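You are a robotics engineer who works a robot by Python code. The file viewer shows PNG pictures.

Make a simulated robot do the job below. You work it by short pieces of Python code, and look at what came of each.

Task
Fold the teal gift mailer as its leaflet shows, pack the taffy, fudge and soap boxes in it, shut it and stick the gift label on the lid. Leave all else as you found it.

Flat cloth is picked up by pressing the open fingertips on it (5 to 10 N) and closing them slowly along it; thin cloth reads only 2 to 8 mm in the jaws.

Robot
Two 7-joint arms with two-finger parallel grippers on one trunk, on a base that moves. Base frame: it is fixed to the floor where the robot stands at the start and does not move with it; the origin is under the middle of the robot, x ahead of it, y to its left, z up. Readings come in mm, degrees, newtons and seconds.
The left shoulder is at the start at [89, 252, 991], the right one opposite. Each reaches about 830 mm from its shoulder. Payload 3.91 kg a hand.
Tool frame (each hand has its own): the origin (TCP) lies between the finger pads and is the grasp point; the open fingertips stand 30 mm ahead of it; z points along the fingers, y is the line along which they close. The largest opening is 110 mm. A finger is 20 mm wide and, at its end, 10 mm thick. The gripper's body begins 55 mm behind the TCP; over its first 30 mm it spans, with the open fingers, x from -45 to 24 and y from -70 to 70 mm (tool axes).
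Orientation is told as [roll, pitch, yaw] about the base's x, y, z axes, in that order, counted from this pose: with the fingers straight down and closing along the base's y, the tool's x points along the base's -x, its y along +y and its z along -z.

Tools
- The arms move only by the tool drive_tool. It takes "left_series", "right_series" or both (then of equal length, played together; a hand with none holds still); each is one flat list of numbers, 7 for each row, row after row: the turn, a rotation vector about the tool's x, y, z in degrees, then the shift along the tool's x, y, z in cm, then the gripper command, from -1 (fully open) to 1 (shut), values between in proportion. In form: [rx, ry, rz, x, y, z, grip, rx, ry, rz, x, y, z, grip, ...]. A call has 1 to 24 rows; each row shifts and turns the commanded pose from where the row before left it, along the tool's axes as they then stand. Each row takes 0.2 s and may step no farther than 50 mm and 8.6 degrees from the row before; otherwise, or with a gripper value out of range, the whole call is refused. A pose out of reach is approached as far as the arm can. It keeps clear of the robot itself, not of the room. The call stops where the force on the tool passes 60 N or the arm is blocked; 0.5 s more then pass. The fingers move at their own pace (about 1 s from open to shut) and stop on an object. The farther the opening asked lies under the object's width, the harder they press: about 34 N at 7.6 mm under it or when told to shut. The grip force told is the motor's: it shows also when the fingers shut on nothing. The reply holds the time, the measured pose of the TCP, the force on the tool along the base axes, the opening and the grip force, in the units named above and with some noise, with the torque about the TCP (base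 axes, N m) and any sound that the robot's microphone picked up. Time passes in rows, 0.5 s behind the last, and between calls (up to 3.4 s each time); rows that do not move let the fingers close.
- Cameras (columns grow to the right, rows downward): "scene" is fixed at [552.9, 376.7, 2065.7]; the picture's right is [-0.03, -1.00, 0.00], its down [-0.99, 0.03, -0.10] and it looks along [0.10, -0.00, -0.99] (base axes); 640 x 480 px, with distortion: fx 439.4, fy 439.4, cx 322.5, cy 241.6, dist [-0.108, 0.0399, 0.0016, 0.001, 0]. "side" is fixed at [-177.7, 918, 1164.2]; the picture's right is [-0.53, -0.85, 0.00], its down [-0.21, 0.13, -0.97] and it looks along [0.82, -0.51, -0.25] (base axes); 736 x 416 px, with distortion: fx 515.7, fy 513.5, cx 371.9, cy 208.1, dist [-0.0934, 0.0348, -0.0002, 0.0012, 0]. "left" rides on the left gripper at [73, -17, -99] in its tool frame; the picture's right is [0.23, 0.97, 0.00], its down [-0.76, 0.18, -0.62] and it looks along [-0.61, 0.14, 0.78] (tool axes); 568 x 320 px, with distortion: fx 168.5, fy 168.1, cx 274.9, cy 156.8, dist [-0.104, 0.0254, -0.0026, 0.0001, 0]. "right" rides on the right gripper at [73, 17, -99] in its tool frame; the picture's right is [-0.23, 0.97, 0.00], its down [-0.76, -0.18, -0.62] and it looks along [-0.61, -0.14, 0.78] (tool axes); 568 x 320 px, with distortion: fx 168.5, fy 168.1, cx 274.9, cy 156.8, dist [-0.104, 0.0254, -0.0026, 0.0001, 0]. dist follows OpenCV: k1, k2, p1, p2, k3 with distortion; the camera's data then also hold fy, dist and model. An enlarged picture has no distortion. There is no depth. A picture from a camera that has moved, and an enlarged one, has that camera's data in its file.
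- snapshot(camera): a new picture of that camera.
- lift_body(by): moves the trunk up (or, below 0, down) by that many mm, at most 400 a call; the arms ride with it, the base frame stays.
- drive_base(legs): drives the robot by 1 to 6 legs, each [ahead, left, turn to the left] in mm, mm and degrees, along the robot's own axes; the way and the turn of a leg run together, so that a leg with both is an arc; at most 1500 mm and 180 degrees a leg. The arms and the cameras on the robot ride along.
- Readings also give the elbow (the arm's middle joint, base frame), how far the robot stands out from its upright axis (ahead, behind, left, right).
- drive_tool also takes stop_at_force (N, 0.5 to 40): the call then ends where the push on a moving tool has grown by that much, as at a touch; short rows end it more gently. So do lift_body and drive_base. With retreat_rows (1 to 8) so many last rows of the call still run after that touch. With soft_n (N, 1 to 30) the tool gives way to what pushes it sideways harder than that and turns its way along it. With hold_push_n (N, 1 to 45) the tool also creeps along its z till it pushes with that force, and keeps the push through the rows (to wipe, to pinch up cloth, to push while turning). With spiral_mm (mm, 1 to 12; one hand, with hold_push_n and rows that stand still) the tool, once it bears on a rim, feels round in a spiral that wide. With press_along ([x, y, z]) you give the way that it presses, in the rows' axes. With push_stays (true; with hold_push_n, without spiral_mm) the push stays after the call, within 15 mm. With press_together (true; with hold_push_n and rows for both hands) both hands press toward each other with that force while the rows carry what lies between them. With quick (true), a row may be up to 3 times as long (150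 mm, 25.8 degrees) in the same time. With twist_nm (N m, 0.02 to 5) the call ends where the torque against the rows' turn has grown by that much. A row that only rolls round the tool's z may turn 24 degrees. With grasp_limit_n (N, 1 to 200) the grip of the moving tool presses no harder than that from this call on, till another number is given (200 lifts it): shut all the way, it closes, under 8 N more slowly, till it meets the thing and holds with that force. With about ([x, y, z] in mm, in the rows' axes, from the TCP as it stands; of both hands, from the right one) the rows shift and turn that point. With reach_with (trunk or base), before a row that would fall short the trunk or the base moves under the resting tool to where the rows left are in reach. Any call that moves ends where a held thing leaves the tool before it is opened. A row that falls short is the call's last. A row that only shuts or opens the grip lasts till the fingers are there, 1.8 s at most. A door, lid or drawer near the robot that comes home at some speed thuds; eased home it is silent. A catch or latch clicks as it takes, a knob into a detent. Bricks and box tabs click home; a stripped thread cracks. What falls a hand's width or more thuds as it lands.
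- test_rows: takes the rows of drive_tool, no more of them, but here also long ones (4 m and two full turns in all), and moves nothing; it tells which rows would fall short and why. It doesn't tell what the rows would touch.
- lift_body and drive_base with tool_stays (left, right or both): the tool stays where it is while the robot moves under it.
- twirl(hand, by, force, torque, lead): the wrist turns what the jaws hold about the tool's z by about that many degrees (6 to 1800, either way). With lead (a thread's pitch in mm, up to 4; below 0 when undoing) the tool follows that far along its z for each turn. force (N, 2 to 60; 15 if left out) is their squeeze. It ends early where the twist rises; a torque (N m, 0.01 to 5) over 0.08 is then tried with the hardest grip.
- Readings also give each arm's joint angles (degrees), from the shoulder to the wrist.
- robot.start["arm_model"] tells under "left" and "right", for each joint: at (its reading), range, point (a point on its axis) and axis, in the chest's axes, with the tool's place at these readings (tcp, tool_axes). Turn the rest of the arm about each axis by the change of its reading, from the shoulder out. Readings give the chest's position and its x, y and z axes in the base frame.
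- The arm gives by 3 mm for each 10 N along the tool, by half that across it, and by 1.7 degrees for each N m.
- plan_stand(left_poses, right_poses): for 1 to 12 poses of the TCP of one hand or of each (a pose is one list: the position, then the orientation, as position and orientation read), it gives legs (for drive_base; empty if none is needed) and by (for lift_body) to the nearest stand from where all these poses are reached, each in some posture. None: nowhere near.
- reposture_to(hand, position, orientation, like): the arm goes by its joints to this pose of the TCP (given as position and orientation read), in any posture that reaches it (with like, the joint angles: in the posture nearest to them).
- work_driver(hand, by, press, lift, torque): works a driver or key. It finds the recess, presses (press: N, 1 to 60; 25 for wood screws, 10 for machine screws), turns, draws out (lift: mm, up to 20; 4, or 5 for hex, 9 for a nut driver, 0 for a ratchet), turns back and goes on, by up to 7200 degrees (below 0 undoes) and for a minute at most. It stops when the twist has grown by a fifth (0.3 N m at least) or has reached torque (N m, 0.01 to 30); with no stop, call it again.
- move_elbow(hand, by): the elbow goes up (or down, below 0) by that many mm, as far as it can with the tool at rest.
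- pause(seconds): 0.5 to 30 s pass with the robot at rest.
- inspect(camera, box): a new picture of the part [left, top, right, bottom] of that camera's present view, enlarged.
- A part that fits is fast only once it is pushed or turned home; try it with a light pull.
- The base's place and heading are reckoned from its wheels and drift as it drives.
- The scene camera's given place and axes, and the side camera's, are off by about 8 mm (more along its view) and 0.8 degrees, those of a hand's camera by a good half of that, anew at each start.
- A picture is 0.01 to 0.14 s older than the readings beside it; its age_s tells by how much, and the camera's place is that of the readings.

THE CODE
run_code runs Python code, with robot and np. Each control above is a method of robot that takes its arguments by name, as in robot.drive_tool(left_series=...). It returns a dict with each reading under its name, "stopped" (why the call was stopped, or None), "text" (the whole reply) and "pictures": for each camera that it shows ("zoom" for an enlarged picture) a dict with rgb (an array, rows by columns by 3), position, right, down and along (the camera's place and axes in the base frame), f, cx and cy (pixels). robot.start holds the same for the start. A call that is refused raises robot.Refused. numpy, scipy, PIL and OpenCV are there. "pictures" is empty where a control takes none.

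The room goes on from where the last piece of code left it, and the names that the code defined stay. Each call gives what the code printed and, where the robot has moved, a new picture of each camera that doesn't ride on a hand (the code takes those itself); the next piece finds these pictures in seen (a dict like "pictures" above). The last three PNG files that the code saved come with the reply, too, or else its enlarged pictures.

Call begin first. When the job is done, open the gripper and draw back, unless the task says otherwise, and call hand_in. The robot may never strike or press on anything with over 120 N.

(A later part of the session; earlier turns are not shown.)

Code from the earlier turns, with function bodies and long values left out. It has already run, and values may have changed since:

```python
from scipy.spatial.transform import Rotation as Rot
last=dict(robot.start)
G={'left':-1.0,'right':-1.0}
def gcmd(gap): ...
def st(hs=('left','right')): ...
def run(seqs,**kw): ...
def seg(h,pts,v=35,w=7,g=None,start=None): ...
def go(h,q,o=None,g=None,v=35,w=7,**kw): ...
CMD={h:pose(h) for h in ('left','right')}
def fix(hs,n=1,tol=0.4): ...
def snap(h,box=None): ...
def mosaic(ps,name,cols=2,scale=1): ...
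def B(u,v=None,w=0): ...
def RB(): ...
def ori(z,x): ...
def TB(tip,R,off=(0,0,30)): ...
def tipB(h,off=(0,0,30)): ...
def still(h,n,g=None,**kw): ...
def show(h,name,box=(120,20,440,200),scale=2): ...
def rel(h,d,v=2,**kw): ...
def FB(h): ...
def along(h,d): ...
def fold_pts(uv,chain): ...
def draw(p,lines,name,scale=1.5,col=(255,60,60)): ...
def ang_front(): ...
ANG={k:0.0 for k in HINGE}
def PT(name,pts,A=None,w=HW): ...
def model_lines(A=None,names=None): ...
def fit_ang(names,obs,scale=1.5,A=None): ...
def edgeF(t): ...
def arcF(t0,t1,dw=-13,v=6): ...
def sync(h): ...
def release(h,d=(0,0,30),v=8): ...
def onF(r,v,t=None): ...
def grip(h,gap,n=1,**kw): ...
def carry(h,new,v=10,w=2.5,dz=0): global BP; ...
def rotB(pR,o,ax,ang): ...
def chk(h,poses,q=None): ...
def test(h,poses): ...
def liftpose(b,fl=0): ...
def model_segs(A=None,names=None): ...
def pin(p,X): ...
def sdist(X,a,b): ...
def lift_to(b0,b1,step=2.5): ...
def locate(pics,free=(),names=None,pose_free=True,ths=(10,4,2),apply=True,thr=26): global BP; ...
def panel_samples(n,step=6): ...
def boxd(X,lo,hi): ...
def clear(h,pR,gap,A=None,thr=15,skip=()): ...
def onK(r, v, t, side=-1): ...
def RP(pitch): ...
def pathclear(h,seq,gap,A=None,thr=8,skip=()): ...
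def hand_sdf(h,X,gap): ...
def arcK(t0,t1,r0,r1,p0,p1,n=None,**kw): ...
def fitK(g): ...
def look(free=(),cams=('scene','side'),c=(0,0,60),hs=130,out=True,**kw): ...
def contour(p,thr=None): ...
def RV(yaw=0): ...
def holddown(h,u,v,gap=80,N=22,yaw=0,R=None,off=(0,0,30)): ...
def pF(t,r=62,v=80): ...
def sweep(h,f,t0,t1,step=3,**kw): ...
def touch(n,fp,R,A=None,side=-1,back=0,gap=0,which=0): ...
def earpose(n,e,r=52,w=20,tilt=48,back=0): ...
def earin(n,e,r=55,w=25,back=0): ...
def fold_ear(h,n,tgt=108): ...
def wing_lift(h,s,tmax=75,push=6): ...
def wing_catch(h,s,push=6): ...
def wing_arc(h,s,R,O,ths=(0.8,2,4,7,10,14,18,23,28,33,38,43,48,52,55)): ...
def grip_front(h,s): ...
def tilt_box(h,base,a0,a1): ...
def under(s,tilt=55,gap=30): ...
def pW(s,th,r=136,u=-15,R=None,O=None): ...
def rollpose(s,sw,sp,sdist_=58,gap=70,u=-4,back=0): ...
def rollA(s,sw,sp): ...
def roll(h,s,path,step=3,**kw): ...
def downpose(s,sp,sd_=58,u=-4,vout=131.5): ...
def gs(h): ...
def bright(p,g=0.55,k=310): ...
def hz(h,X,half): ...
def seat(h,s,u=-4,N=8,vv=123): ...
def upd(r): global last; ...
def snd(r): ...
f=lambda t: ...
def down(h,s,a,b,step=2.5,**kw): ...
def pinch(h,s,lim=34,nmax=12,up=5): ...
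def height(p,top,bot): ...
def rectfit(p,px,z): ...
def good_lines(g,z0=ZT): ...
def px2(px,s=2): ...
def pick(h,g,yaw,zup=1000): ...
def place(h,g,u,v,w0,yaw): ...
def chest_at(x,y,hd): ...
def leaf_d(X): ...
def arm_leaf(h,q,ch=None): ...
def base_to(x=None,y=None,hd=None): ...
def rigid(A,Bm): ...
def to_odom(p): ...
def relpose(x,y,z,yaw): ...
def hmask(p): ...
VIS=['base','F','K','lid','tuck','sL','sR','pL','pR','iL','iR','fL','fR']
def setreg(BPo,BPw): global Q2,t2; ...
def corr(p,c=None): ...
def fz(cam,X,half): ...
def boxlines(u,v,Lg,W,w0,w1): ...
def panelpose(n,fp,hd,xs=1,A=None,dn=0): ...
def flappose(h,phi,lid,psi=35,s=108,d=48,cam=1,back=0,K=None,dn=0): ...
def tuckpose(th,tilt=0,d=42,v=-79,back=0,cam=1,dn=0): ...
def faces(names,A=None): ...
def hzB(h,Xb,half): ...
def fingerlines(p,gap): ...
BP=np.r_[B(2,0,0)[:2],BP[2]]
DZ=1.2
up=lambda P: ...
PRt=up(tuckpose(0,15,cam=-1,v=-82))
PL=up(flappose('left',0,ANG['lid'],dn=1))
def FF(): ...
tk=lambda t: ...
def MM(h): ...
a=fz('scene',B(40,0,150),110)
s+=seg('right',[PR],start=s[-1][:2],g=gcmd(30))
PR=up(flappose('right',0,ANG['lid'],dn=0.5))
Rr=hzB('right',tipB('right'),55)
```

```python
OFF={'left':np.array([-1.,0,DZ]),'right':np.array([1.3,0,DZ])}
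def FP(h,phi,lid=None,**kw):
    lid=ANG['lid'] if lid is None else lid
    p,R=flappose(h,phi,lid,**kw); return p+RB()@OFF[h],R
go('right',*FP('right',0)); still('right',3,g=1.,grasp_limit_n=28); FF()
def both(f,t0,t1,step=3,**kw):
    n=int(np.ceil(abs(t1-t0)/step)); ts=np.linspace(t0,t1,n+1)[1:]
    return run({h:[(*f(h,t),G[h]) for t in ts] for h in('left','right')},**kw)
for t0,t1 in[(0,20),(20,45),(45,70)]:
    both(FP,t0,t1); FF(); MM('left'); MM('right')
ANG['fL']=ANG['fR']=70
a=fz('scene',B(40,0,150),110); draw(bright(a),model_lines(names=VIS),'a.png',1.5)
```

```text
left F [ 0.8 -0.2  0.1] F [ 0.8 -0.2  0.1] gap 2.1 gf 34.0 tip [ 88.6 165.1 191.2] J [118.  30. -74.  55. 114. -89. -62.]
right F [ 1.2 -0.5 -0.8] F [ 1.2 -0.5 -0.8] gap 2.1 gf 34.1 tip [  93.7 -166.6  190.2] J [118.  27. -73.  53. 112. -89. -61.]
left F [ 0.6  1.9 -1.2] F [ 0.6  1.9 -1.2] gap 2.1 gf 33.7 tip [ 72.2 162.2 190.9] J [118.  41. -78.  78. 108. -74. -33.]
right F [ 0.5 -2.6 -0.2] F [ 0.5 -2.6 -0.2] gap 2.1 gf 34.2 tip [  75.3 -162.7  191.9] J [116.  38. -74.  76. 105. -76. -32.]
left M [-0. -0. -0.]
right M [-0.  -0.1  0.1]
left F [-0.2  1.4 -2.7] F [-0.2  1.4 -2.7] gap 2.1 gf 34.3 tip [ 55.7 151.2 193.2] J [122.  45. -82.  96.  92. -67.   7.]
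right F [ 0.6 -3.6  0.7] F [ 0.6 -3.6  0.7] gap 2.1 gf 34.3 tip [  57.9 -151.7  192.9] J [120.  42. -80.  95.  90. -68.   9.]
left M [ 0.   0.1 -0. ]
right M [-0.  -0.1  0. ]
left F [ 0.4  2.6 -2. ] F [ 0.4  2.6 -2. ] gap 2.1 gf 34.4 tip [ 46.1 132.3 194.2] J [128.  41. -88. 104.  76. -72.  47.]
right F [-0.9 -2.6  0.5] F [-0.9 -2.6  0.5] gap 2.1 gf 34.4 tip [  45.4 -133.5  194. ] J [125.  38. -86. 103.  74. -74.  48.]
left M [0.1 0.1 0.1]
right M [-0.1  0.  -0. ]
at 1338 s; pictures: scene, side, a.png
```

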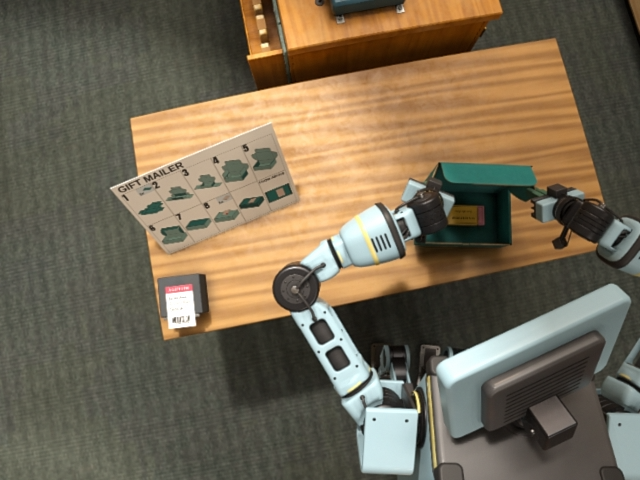

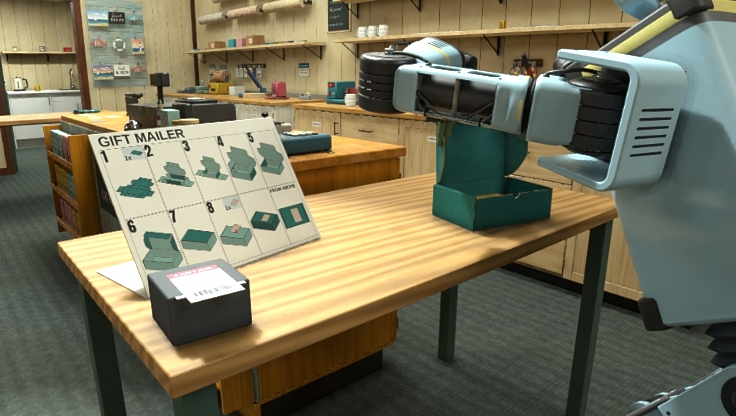

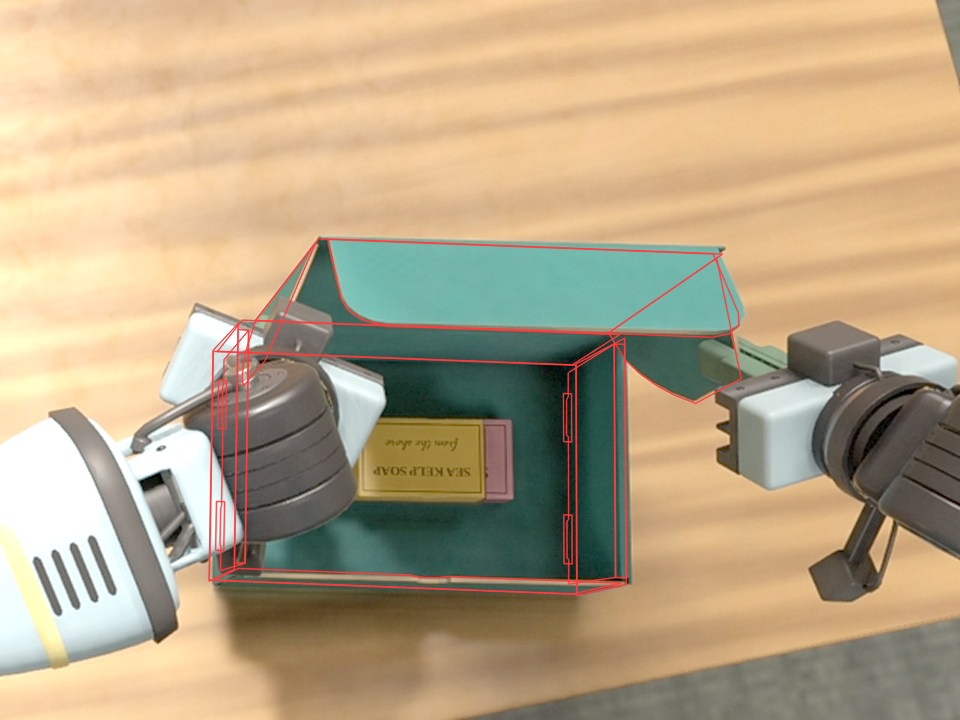

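```python
both(FP,70,93); FF(); ANG['fL']=ANG['fR']=93
L=hzB('left',(70,118,85),60); Rr=hzB('right',(70,-118,85),60)
draw(bright(L),faces(['fL','iL','pL','K']),'a.png',1.8); draw(bright(Rr),faces(['fR','iR','pR','K']),'b.png',1.8)
for h in('left','right'):
    test(h,[FP(h,93,l) for l in(10,20,30,40,48)])
    print([clear(h,FP(h,93,l),4,{'lid':l},thr=12,skip=[('fing','fL'),('fing','fR')]) for l in(30,40,48,52)])
```

```text
left F [-0.   0.6 -1.1] F [-0.   0.6 -1.1] gap 2.1 gf 34.1 tip [ 41.2 113.9 194.5] J [131.  31. -91. 103.  70. -84.  76.]
right F [ 0.1 -1.4  0.3] F [ 0.1 -1.4  0.3] gap 2.1 gf 33.6 tip [  44.6 -113.8  194.3] J [129.  28. -89. 101.  69. -86.  76.]
every row is in reach
[['body-tuck:10'], ['body-tuck:10'], ['body-tuck:10'], ['body-tuck:10']]
every row is in reach
[['body-tuck:8'], ['body-tuck:8'], ['body-tuck:9'], ['body-tuck:9']]
at 1341 s; pictures: scene, side, a.png, b.png
```

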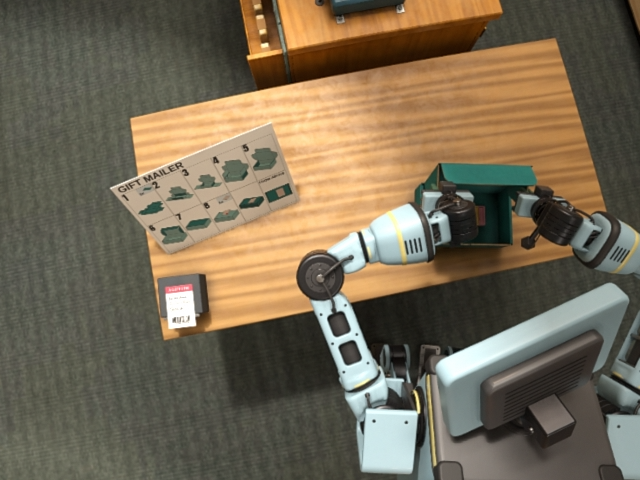

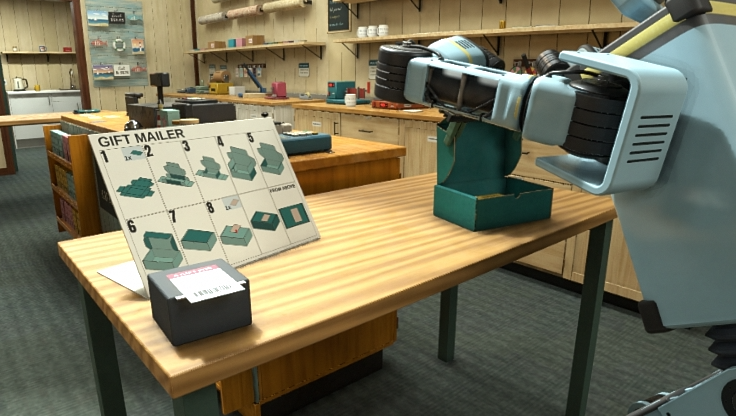

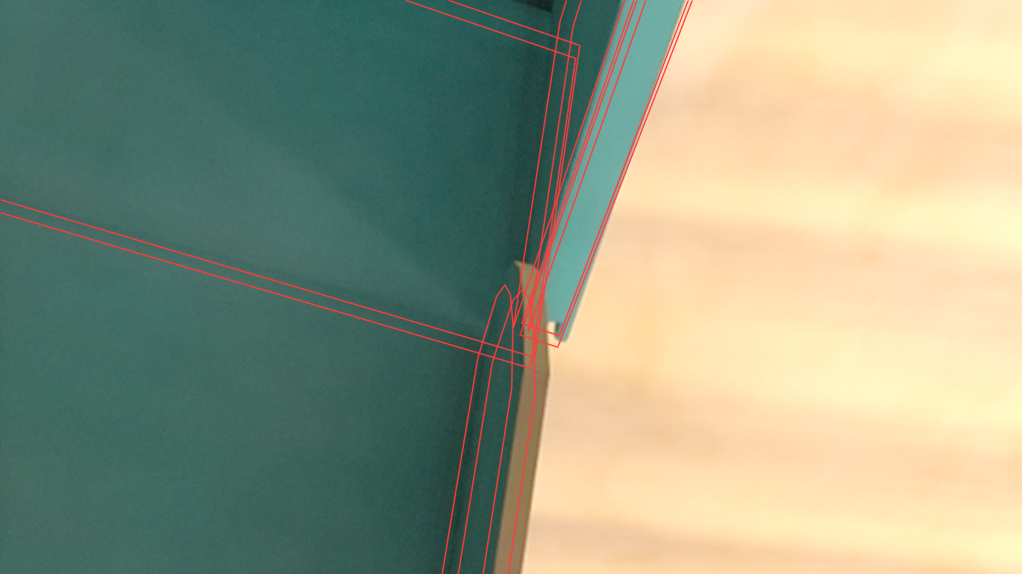

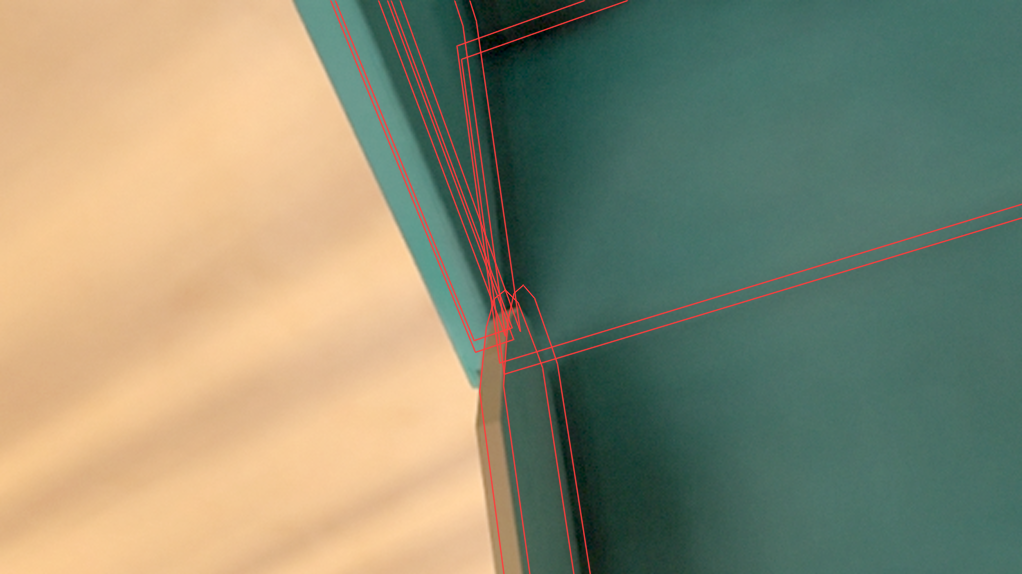

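```python
ps=[fz(cam,B(0,0,100),130) for cam in('scene','side')]
x=locate(ps,free=('K','lid'),names=VIS,apply=False)
x=locate(ps,names=['base','F','sL','sR','pL','pR'],apply=False)
L=snap('left'); Rr=snap('right')
x=locate([L,Rr],names=VIS,apply=False)
draw(bright(ps[0]),model_lines(names=VIS),'a.png',1.5); draw(bright(ps[1]),model_lines(names=VIS),'b.png',1.5)
mosaic([draw(bright(L),model_lines(names=VIS),None,1.6),draw(bright(Rr),model_lines(names=VIS),None,1.6)],'c.png',1)
```

```text
locate d [-0.04, -4.1, 1.44, 2.9, -4.54] n [323, 365] med [0.45, 0.7]
locate d [-0.78, -3.76, 2.31] n [98, 243] med [0.75, 0.68]
locate d [3.43, -4.56, 2.3] n [51, 68] med [0.34, 0.66]
at 1341 s; pictures: a.png, b.png, c.png
```

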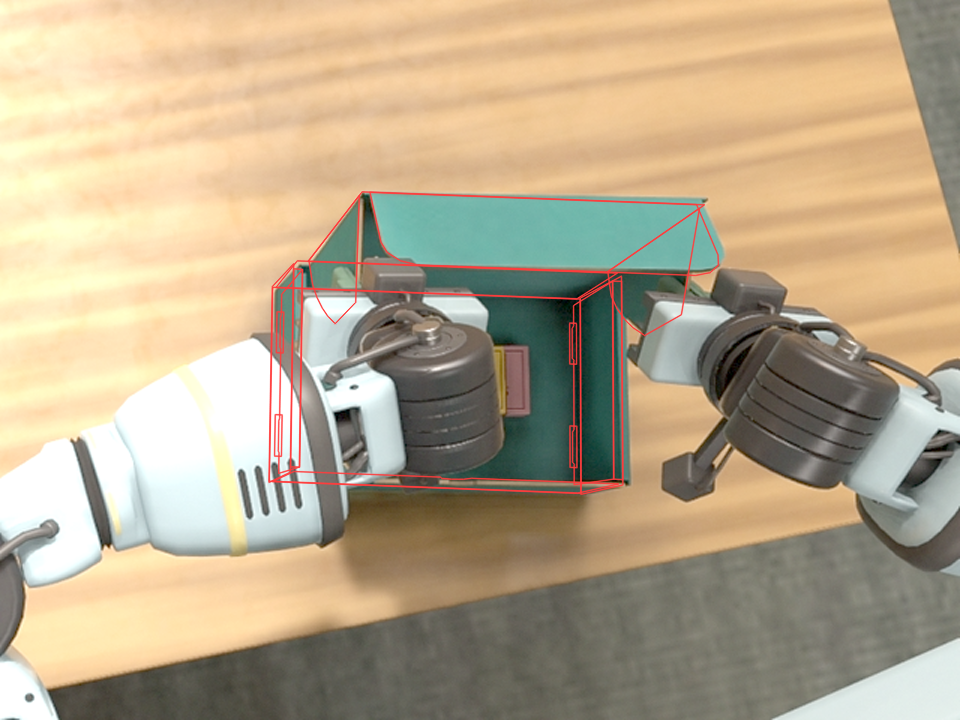

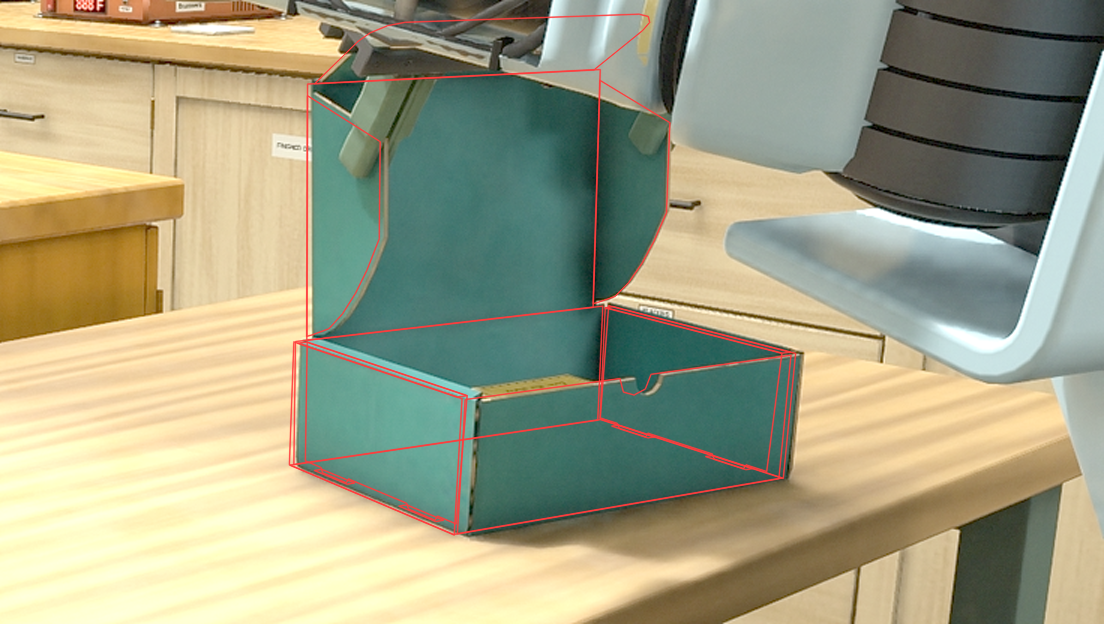

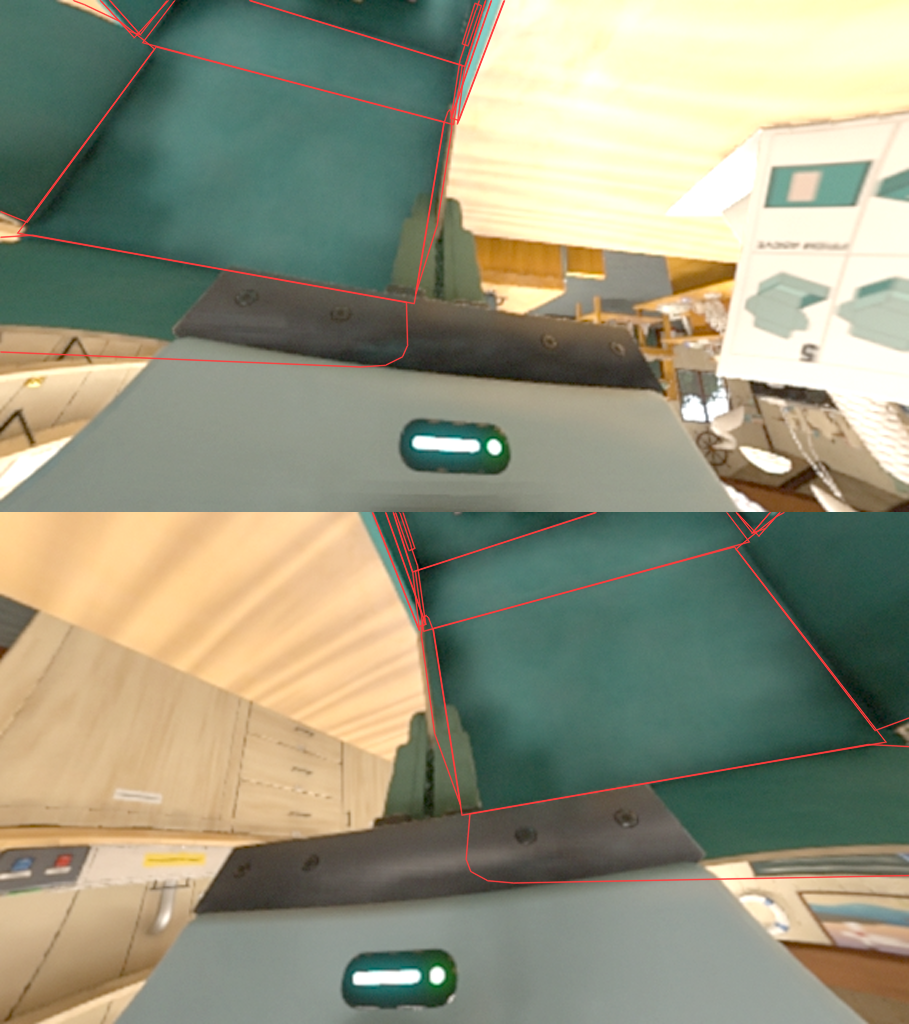

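```python
BP=BP+np.array([0.5,-4,1.7]); ANG['K']=88.3; ANG['lid']=-1.7; ANG['fL']=91.5; ANG['fR']=94.5
H0=dict(CMD); hinge=PT('lid',[(160.5,0)])[0]+[0,0,DZ]; print(hinge); lid0=ANG['lid']
LP=lambda h,t:rotB(H0[h],hinge,(0,-1,0),t)
for t0,t1 in[(0,12),(12,24),(24,34)]:
    r=both(LP,t0,t1,step=2); FF(); ANG['lid']=lid0+t1
    if r['stopped']: break
ps=[fz(cam,B(0,0,100),130) for cam in('scene','side')]
draw(bright(ps[0]),model_lines(names=VIS),'a.png',1.5); draw(bright(ps[1]),model_lines(names=VIS),'b.png',1.5)
L=hzB('left',(60,118,85),70); Rr=hzB('right',(60,-118,85),70); mosaic([bright(L),bright(Rr)],'c.png',2,1.2)
```

```text
[83.8  0.  81.5]
left F [-0.3  1.9 -1.2] F [-0.3  1.9 -1.2] gap 2.1 gf 34.2 tip [ 20.9 115.2 185. ] J [129.  34. -94. 117.  55. -85.  89.]
right F [-1.4 -1.5 -1. ] F [-1.4 -1.5 -1. ] gap 2.1 gf 34.2 tip [  18.  -112.1  185.3] J [127.  32. -92. 115.  54. -86.  88.]
left F [-0.2  0.6 -2.2] F [-0.2  0.6 -2.2] gap 2.1 gf 34.3 tip [  1.7 117.5 170.4] J [126.  35. -99. 127.  36. -90. 100.]
right F [ 0.7 -1.2  2.6] F [ 0.7 -1.2  2.6] gap 2.1 gf 34.3 tip [  -0.9 -110.8  168.8] J [124.  33. -97. 125.  35. -89.  99.]
left F [ 0.3  1.6 -1.5] F [ 0.3  1.6 -1.5] gap 2.1 gf 34.2 tip [-12.2 114.8 155.6] J [ 122.   33. -106.  132.   20.  -96.  107.]
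right F [ 1.  -0.7  1.3] F [ 1.  -0.7  1.3] gap 2.1 gf 34.2 tip [ -14.4 -111.8  152.3] J [ 119.   33. -103.  130.   18.  -94.  106.]
at 1347 s; pictures: scene, side, a.png, b.png, c.png
```

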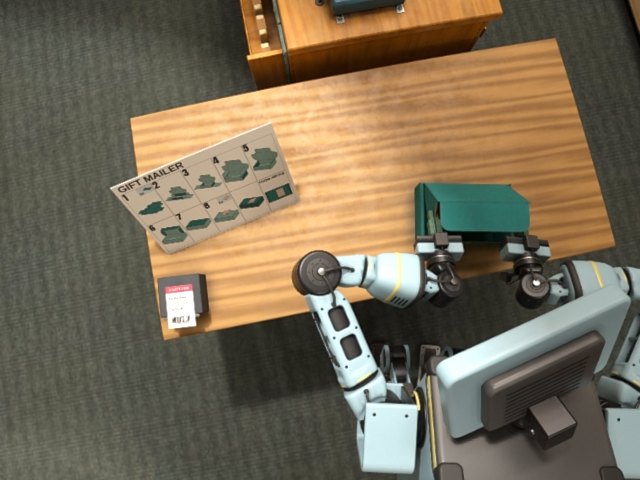

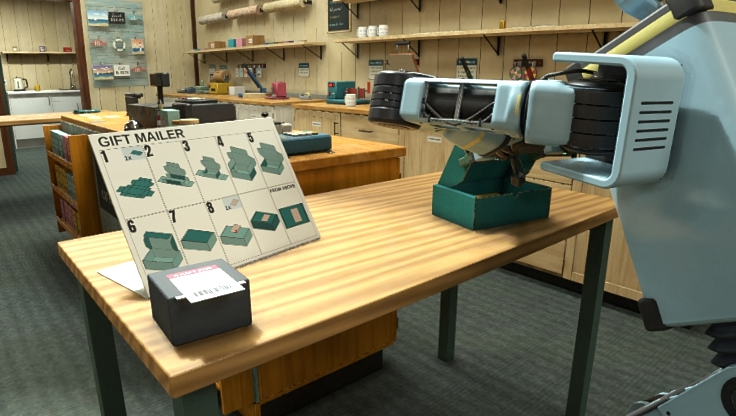

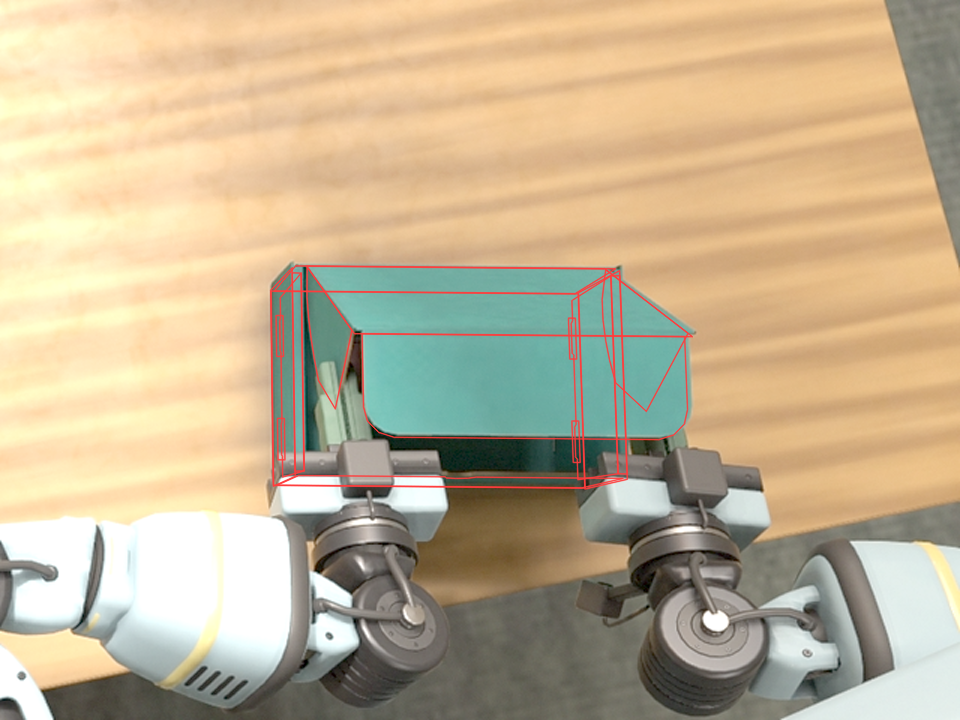

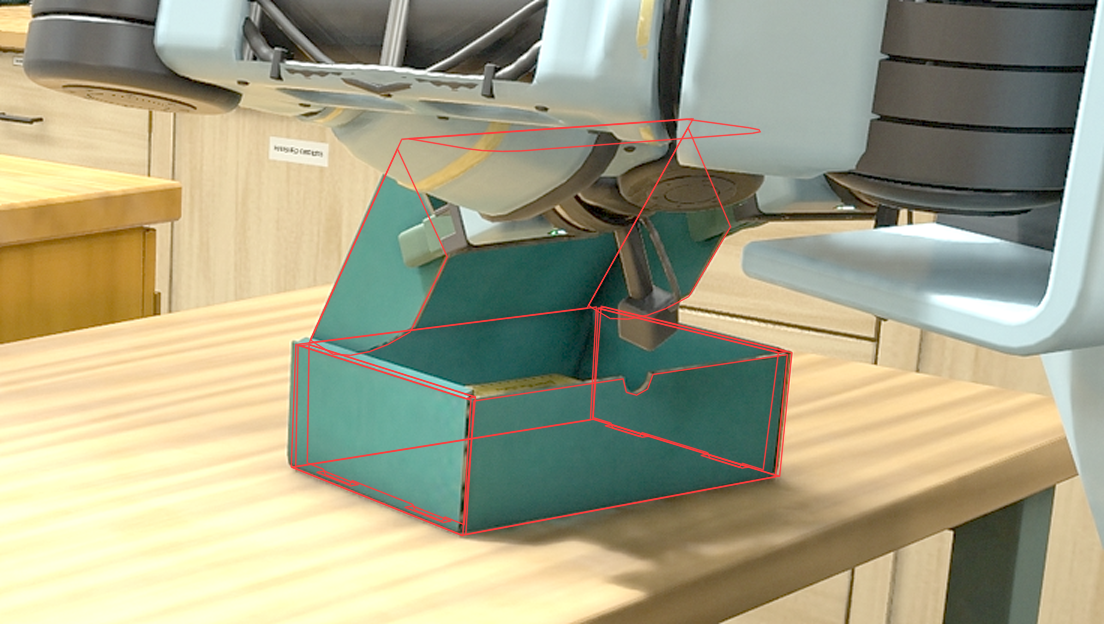

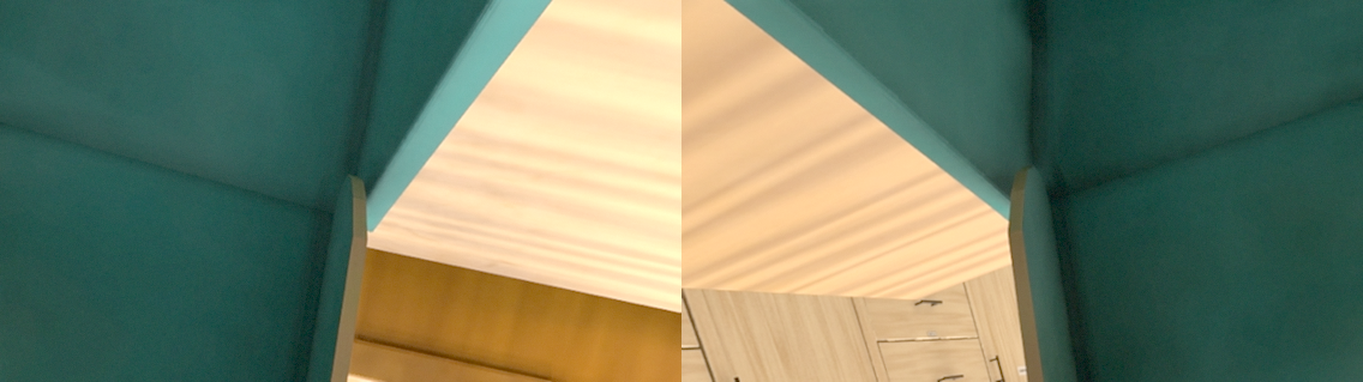

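```python
for h in H0: print(h,clear(h,LP(h,52),4,{'lid':lid0+52},thr=25,skip=[('fing','fL'),('fing','fR')]))
for t0,t1 in[(34,44),(44,52)]:
    r=both(LP,t0,t1,step=2); FF(); ANG['lid']=lid0+t1
    if r['stopped']: break
ps=[fz(cam,B(0,0,100),130) for cam in('scene','side')]
x=locate(ps,free=('K','lid'),names=VIS,apply=False)
draw(bright(ps[0]),model_lines(names=VIS),'a.png',1.5); draw(bright(ps[1]),model_lines(names=VIS),'b.png',1.5)
L=snap('left'); Rr=snap('right'); mosaic([bright(L),bright(Rr)],'c.png',1,1.8)
```

```text
left ['fing-tuck:23', 'body-tuck:8']
right ['body-tuck:9', 'fing-sR:23', 'fing-pR:23', 'fing-iR:23']
left F [ 0.7  1.3 -2.8] F [ 0.7  1.3 -2.8] gap 2.1 gf 34.2 tip [-22.3 117.3 137.1] J [ 118.   31. -114.  133.    2. -102.  112.]
right F [ 1.  -1.3  2.7] F [ 1.  -1.3  2.7] gap 2.1 gf 33.6 tip [ -25.2 -111.7  134.9] J [ 115.   30. -111.  131.    1. -100.  112.]
left F [ 0.4  2.2 -3.5] F [ 0.4  2.2 -3.5] gap 2.1 gf 34.1 tip [-30.8 117.3 121.8] J [ 115.   28. -120.  131.  -10. -107.  115.]
right F [-0.8 -1.8  3. ] F [-0.8 -1.8  3. ] gap 2.1 gf 34.2 tip [ -30.2 -111.1  119.2] J [ 112.   29. -117.  129.  -13. -103.  115.]
locate d [4.81, -1.58, 0.04, 3.64, -3.58] n [245, 198] med [0.31, 0.76]
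at 1351 s; pictures: scene, side, a.png, b.png, c.png
```

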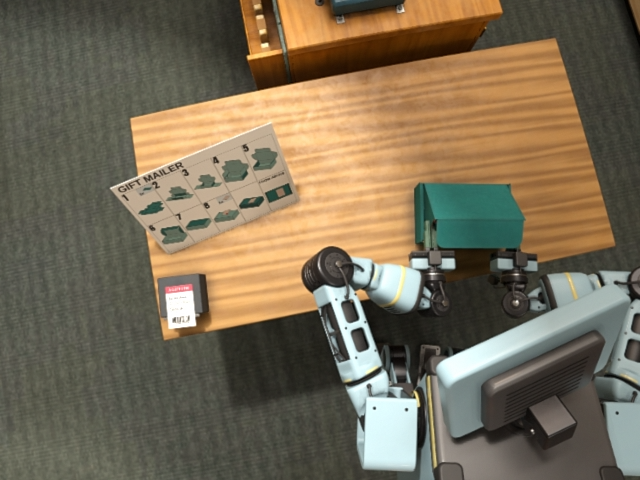

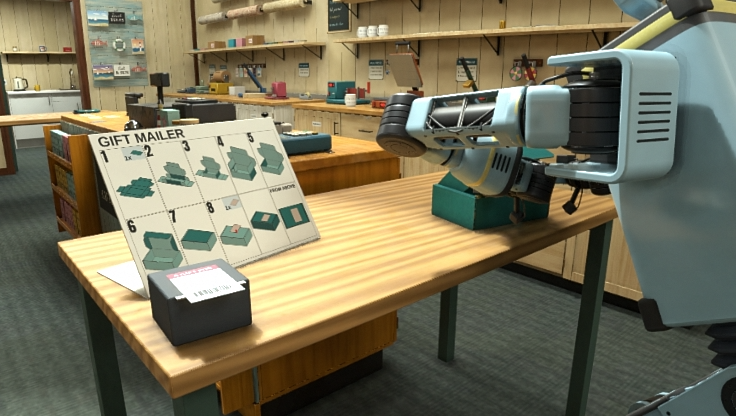

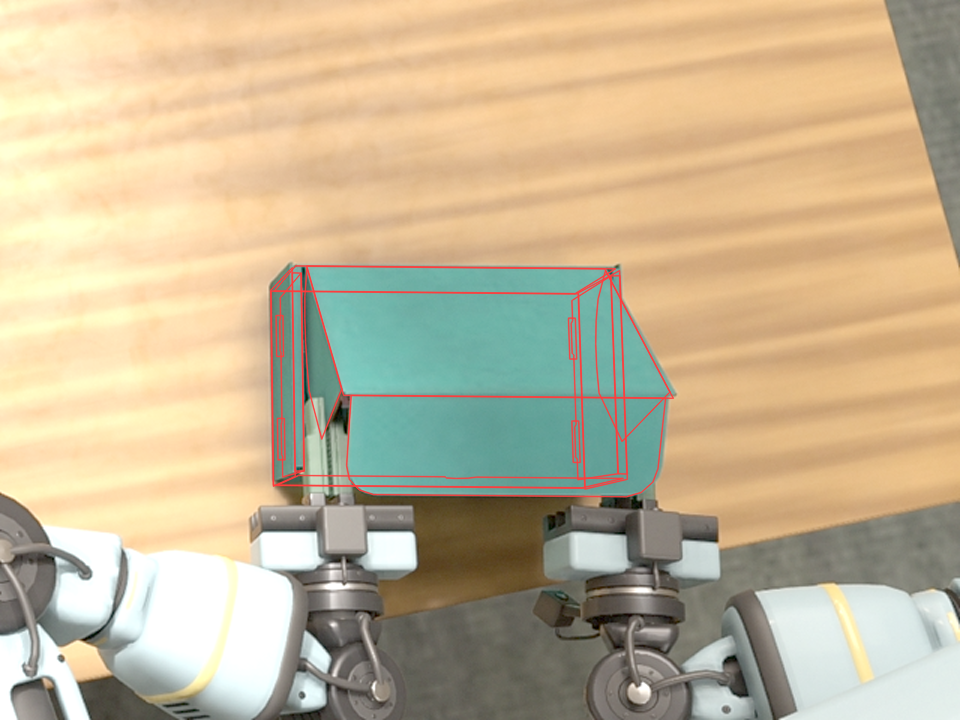

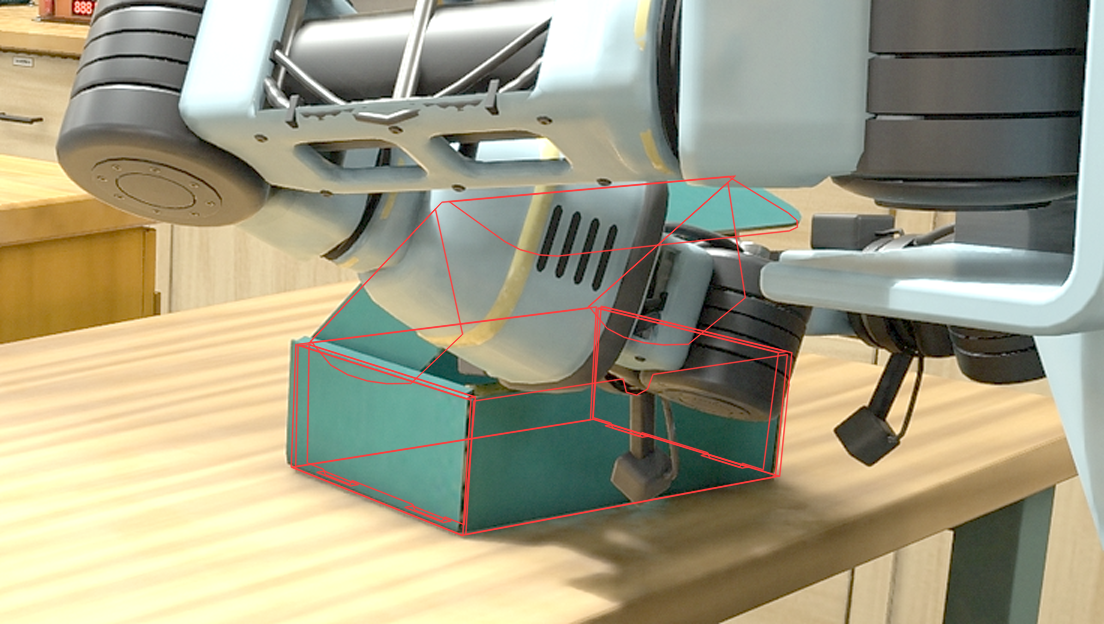

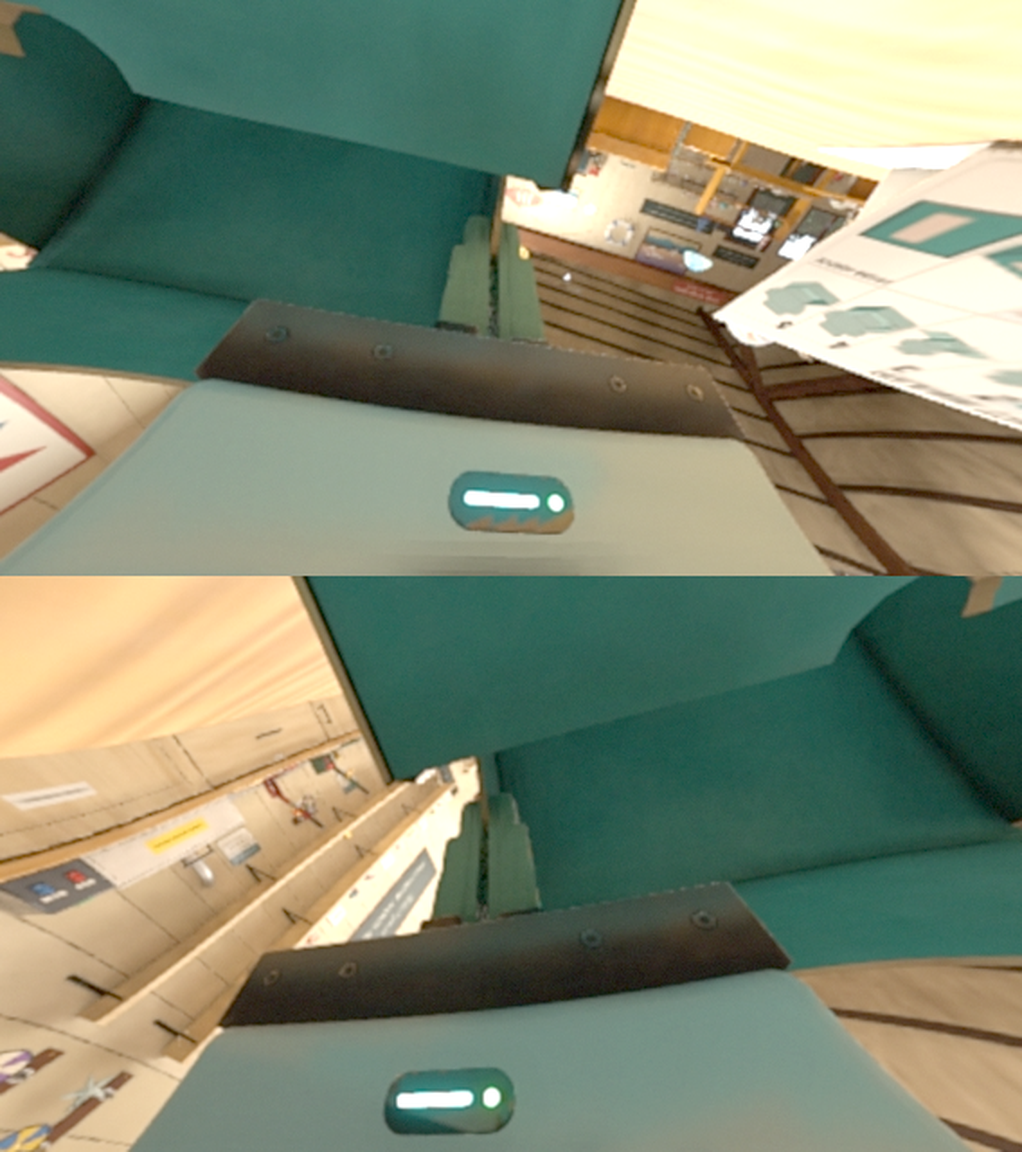

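```python
rel('left',(0,0,-2.5)); FF()
upd(robot.pause(seconds=15)); FF()
run({h:[(*CMD[h],gcmd(16))]*3 for h in('left','right')}); FF()
ps=[fz(cam,B(0,0,100),130) for cam in('scene','side')]
x=locate(ps,free=('K','lid'),names=VIS,apply=False)
draw(bright(ps[0]),model_lines(names=VIS),'a.png',1.5); draw(bright(ps[1]),model_lines(names=VIS),'b.png',1.5)
```

```text
left F [ 0.3  2.3 -0.8] F [ 0.3  2.3 -0.8] gap 2.1 gf 33.6 tip [-30.4 117.6 120.3] J [ 115.   28. -120.  130.  -11. -107.  116.]
right F [ 0.3 -1.5  0.5] F [ 0.3 -1.5  0.5] gap 2.1 gf 34.2 tip [ -30.  -112.1  118.1] J [ 111.   29. -117.  129.  -13. -103.  115.]
left F [0.8 2.3 1.8] F [0.8 2.3 1.8] gap 2.1 gf 34.6 tip [-30.3 116.6 120.7] J [ 115.   28. -120.  131.  -11. -107.  115.]
right F [-0.2 -1.1 -2.8] F [-0.2 -1.1 -2.8] gap 2.1 gf 34.5 tip [ -30.1 -112.3  118.5] J [ 111.   29. -117.  129.  -13. -103.  115.]
left F [ 0.2 -0.6 -0.2] F [ 0.2 -0.6 -0.2] gap 16.2 gf 0.1 tip [-29.7 117.7 120.7] J [ 115.   28. -120.  131.  -10. -107.  115.]
right F [ 0.  -0.8 -0.5] F [ 0.  -0.8 -0.5] gap 16.1 gf 0.7 tip [ -30.5 -111.2  119. ] J [ 111.   29. -117.  129.  -14. -103.  115.]
locate d [6.64, -3.19, -0.1, 5.1, -6.81] n [264, 180] med [0.5, 0.61]
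at 1370 s; pictures: scene, side, a.png, b.png
```

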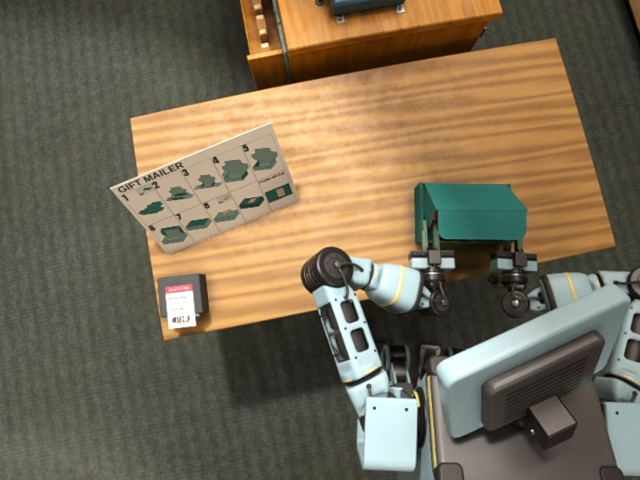

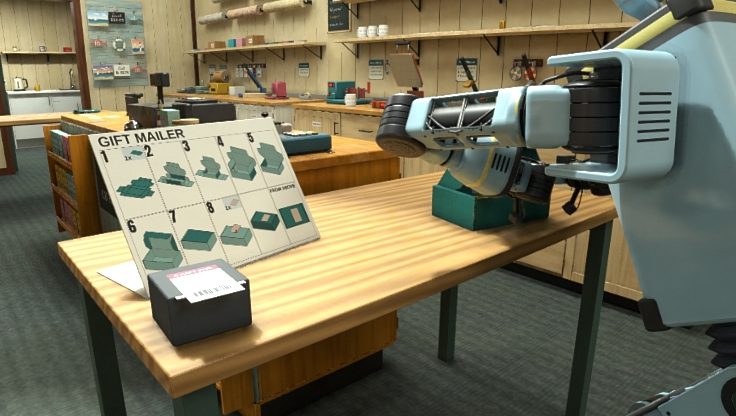

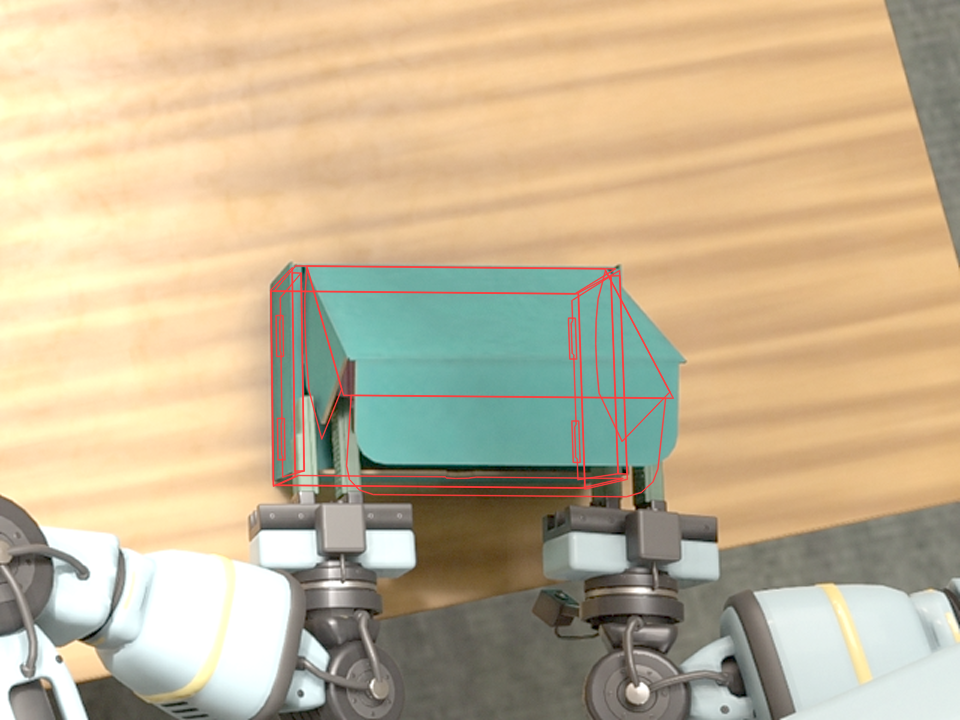

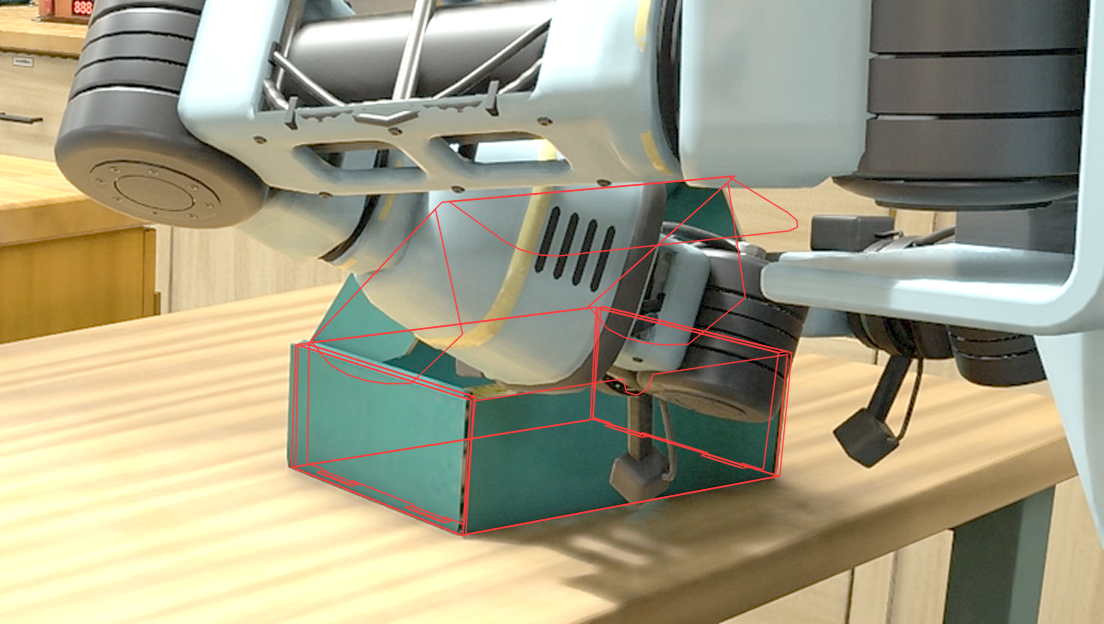

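```python
ANG['lid']=39.5; ANG['fL']=ANG['fR']=86
seqs={}
for h,sg in(('left',1),('right',-1)):
    p,R=CMD[h]; p1=p-R[:,2]*28; p2=p1+RB()@np.array([0,sg*90,10.])
    P3=TB((-70,sg*240,170),RV(-sg*35))
    s=seg(h,[(p1,R)],v=8); s+=seg(h,[(p2,R),P3],start=(p1,R),v=25,w=6)
    print(h,pathclear(h,s[4:],16,thr=10)); test(h,[(p1,R),(p2,R),P3]); seqs[h]=s
```

```text
left [(0, ['fing-fL:6'])]
left hand would fall short: row 3 (row 3: joint 4 at its end (1 is at the shoulder); short by 73.0 mm and 86.0 degrees; another posture of the arm reaches the last pose; with reach_with the robot looks for a place from which the rows are in reach)
right [(0, ['fing-fR:8'])]
every row is in reach
at 1370 s; pictures: scene, side
```

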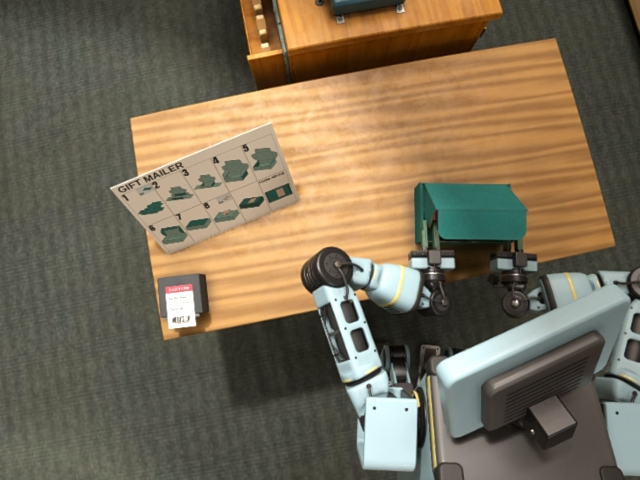

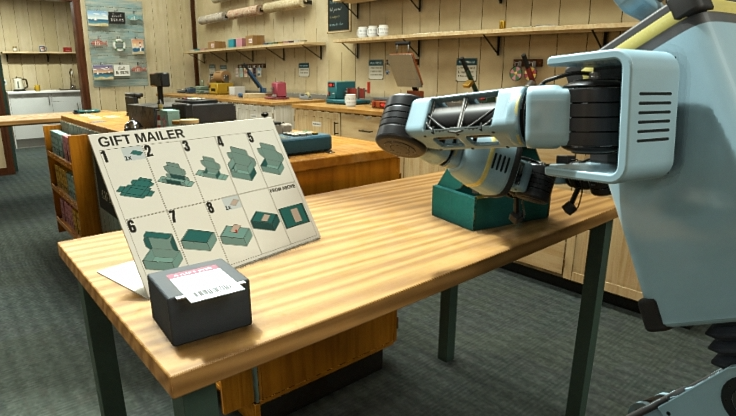

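```python
seqs={}
for h,sg in(('left',1),('right',-1)):
    p,R=CMD[h]; p1=p-R[:,2]*25
    R2=Rot.from_euler('z',-sg*25,degrees=True).as_matrix()@R
    P2=TB((-55,sg*165,125),R2)
    R3=ori((0.6,-sg*0.5,-0.55),(-0.4,sg*0.3,-1))
    P3=TB((-10,sg*205,135),R3)
    P4=TB((-20,sg*230,170),RV(-sg*35))
    s=seg(h,[(p1,R)],v=8); s+=seg(h,[P2,P3,P4],start=(p1,R),v=20,w=6)
    print(h,pathclear(h,s[4:],16,thr=10)); chk(h,s[3::3]); test(h,[(p1,R),P2,P3,P4]); seqs[h]=s
```

```text
left [(0, ['fing-fL:7']), (1, ['fing-fL:7'])]
left [668.  69. 923.] [ 113.   27. -121.  134.  -13. -112.  115.] 0.0 elbow [ 587.  339. 1063.]
left [669. 105. 926.] [ 122.   42. -133.  139.  -26.  -89.  118.] 0.0 elbow [ 551.  420. 1102.]
left [679. 137. 932.] [ 133.   57. -141.  139.  -31.  -60.  119.] 0.0 elbow [ 492.  486. 1136.]
left [707. 157. 944.] [ 151.   60. -146.  133.   -7.  -31.  107.] 0.0 elbow [ 460.  501. 1184.]
left [726. 172. 957.] [ 160.   57. -146.  125.   53.  -20.   55.] 0.1 elbow [ 457.  492. 1219.]
left [729. 174. 971.] [ 161.   52. -138.  119.   92.  -37.   27.] 0.0 elbow [ 473.  469. 1240.]
left [732. 177. 986.] [ 160.   44. -134.  109.  109.  -54.   17.] 0.0 elbow [ 496.  433. 1260.]
left [ 735.  180. 1000.] [ 158.   35. -132.   96.  120.  -72.   12.] 0.0 elbow [ 522.  388. 1272.]
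every row is in reach
right [(1, ['fing-fR:7'])]
right [ 655. -156.  922.] [ 110.   28. -118.  132.  -15. -108.  114.] 0.0 elbow [ 522. -424. 1049.]
right [ 654. -197.  926.] [ 118.   45. -128.  138.  -26.  -83.  117.] 0.0 elbow [ 468. -504. 1088.]
right [ 662. -231.  932.] [ 129.   59. -133.  136.  -30.  -53.  118.] 0.0 elbow [ 400. -557. 1120.]
right [ 688. -255.  944.] [ 151.   58. -146.  129.  -11.  -26.  112.] 0.0 elbow [ 386. -553. 1191.]
right [ 706. -271.  957.] [ 159.   54. -146.  121.   64.  -15.   44.] 0.1 elbow [ 388. -540. 1226.]
right [ 709. -274.  971.] [ 158.   50. -136.  114.   98.  -36.   18.] 0.0 elbow [ 406. -523. 1238.]
right [ 711. -277.  986.] [ 158.   42. -133.  104.  113.  -54.   11.] 0.0 elbow [ 434. -489. 1259.]
right [ 714. -280. 1000.] [ 156.   32. -132.   92.  122.  -72.    6.] 0.0 elbow [ 466. -445. 1271.]
every row is in reach
at 1370 s; pictures: scene, side
```

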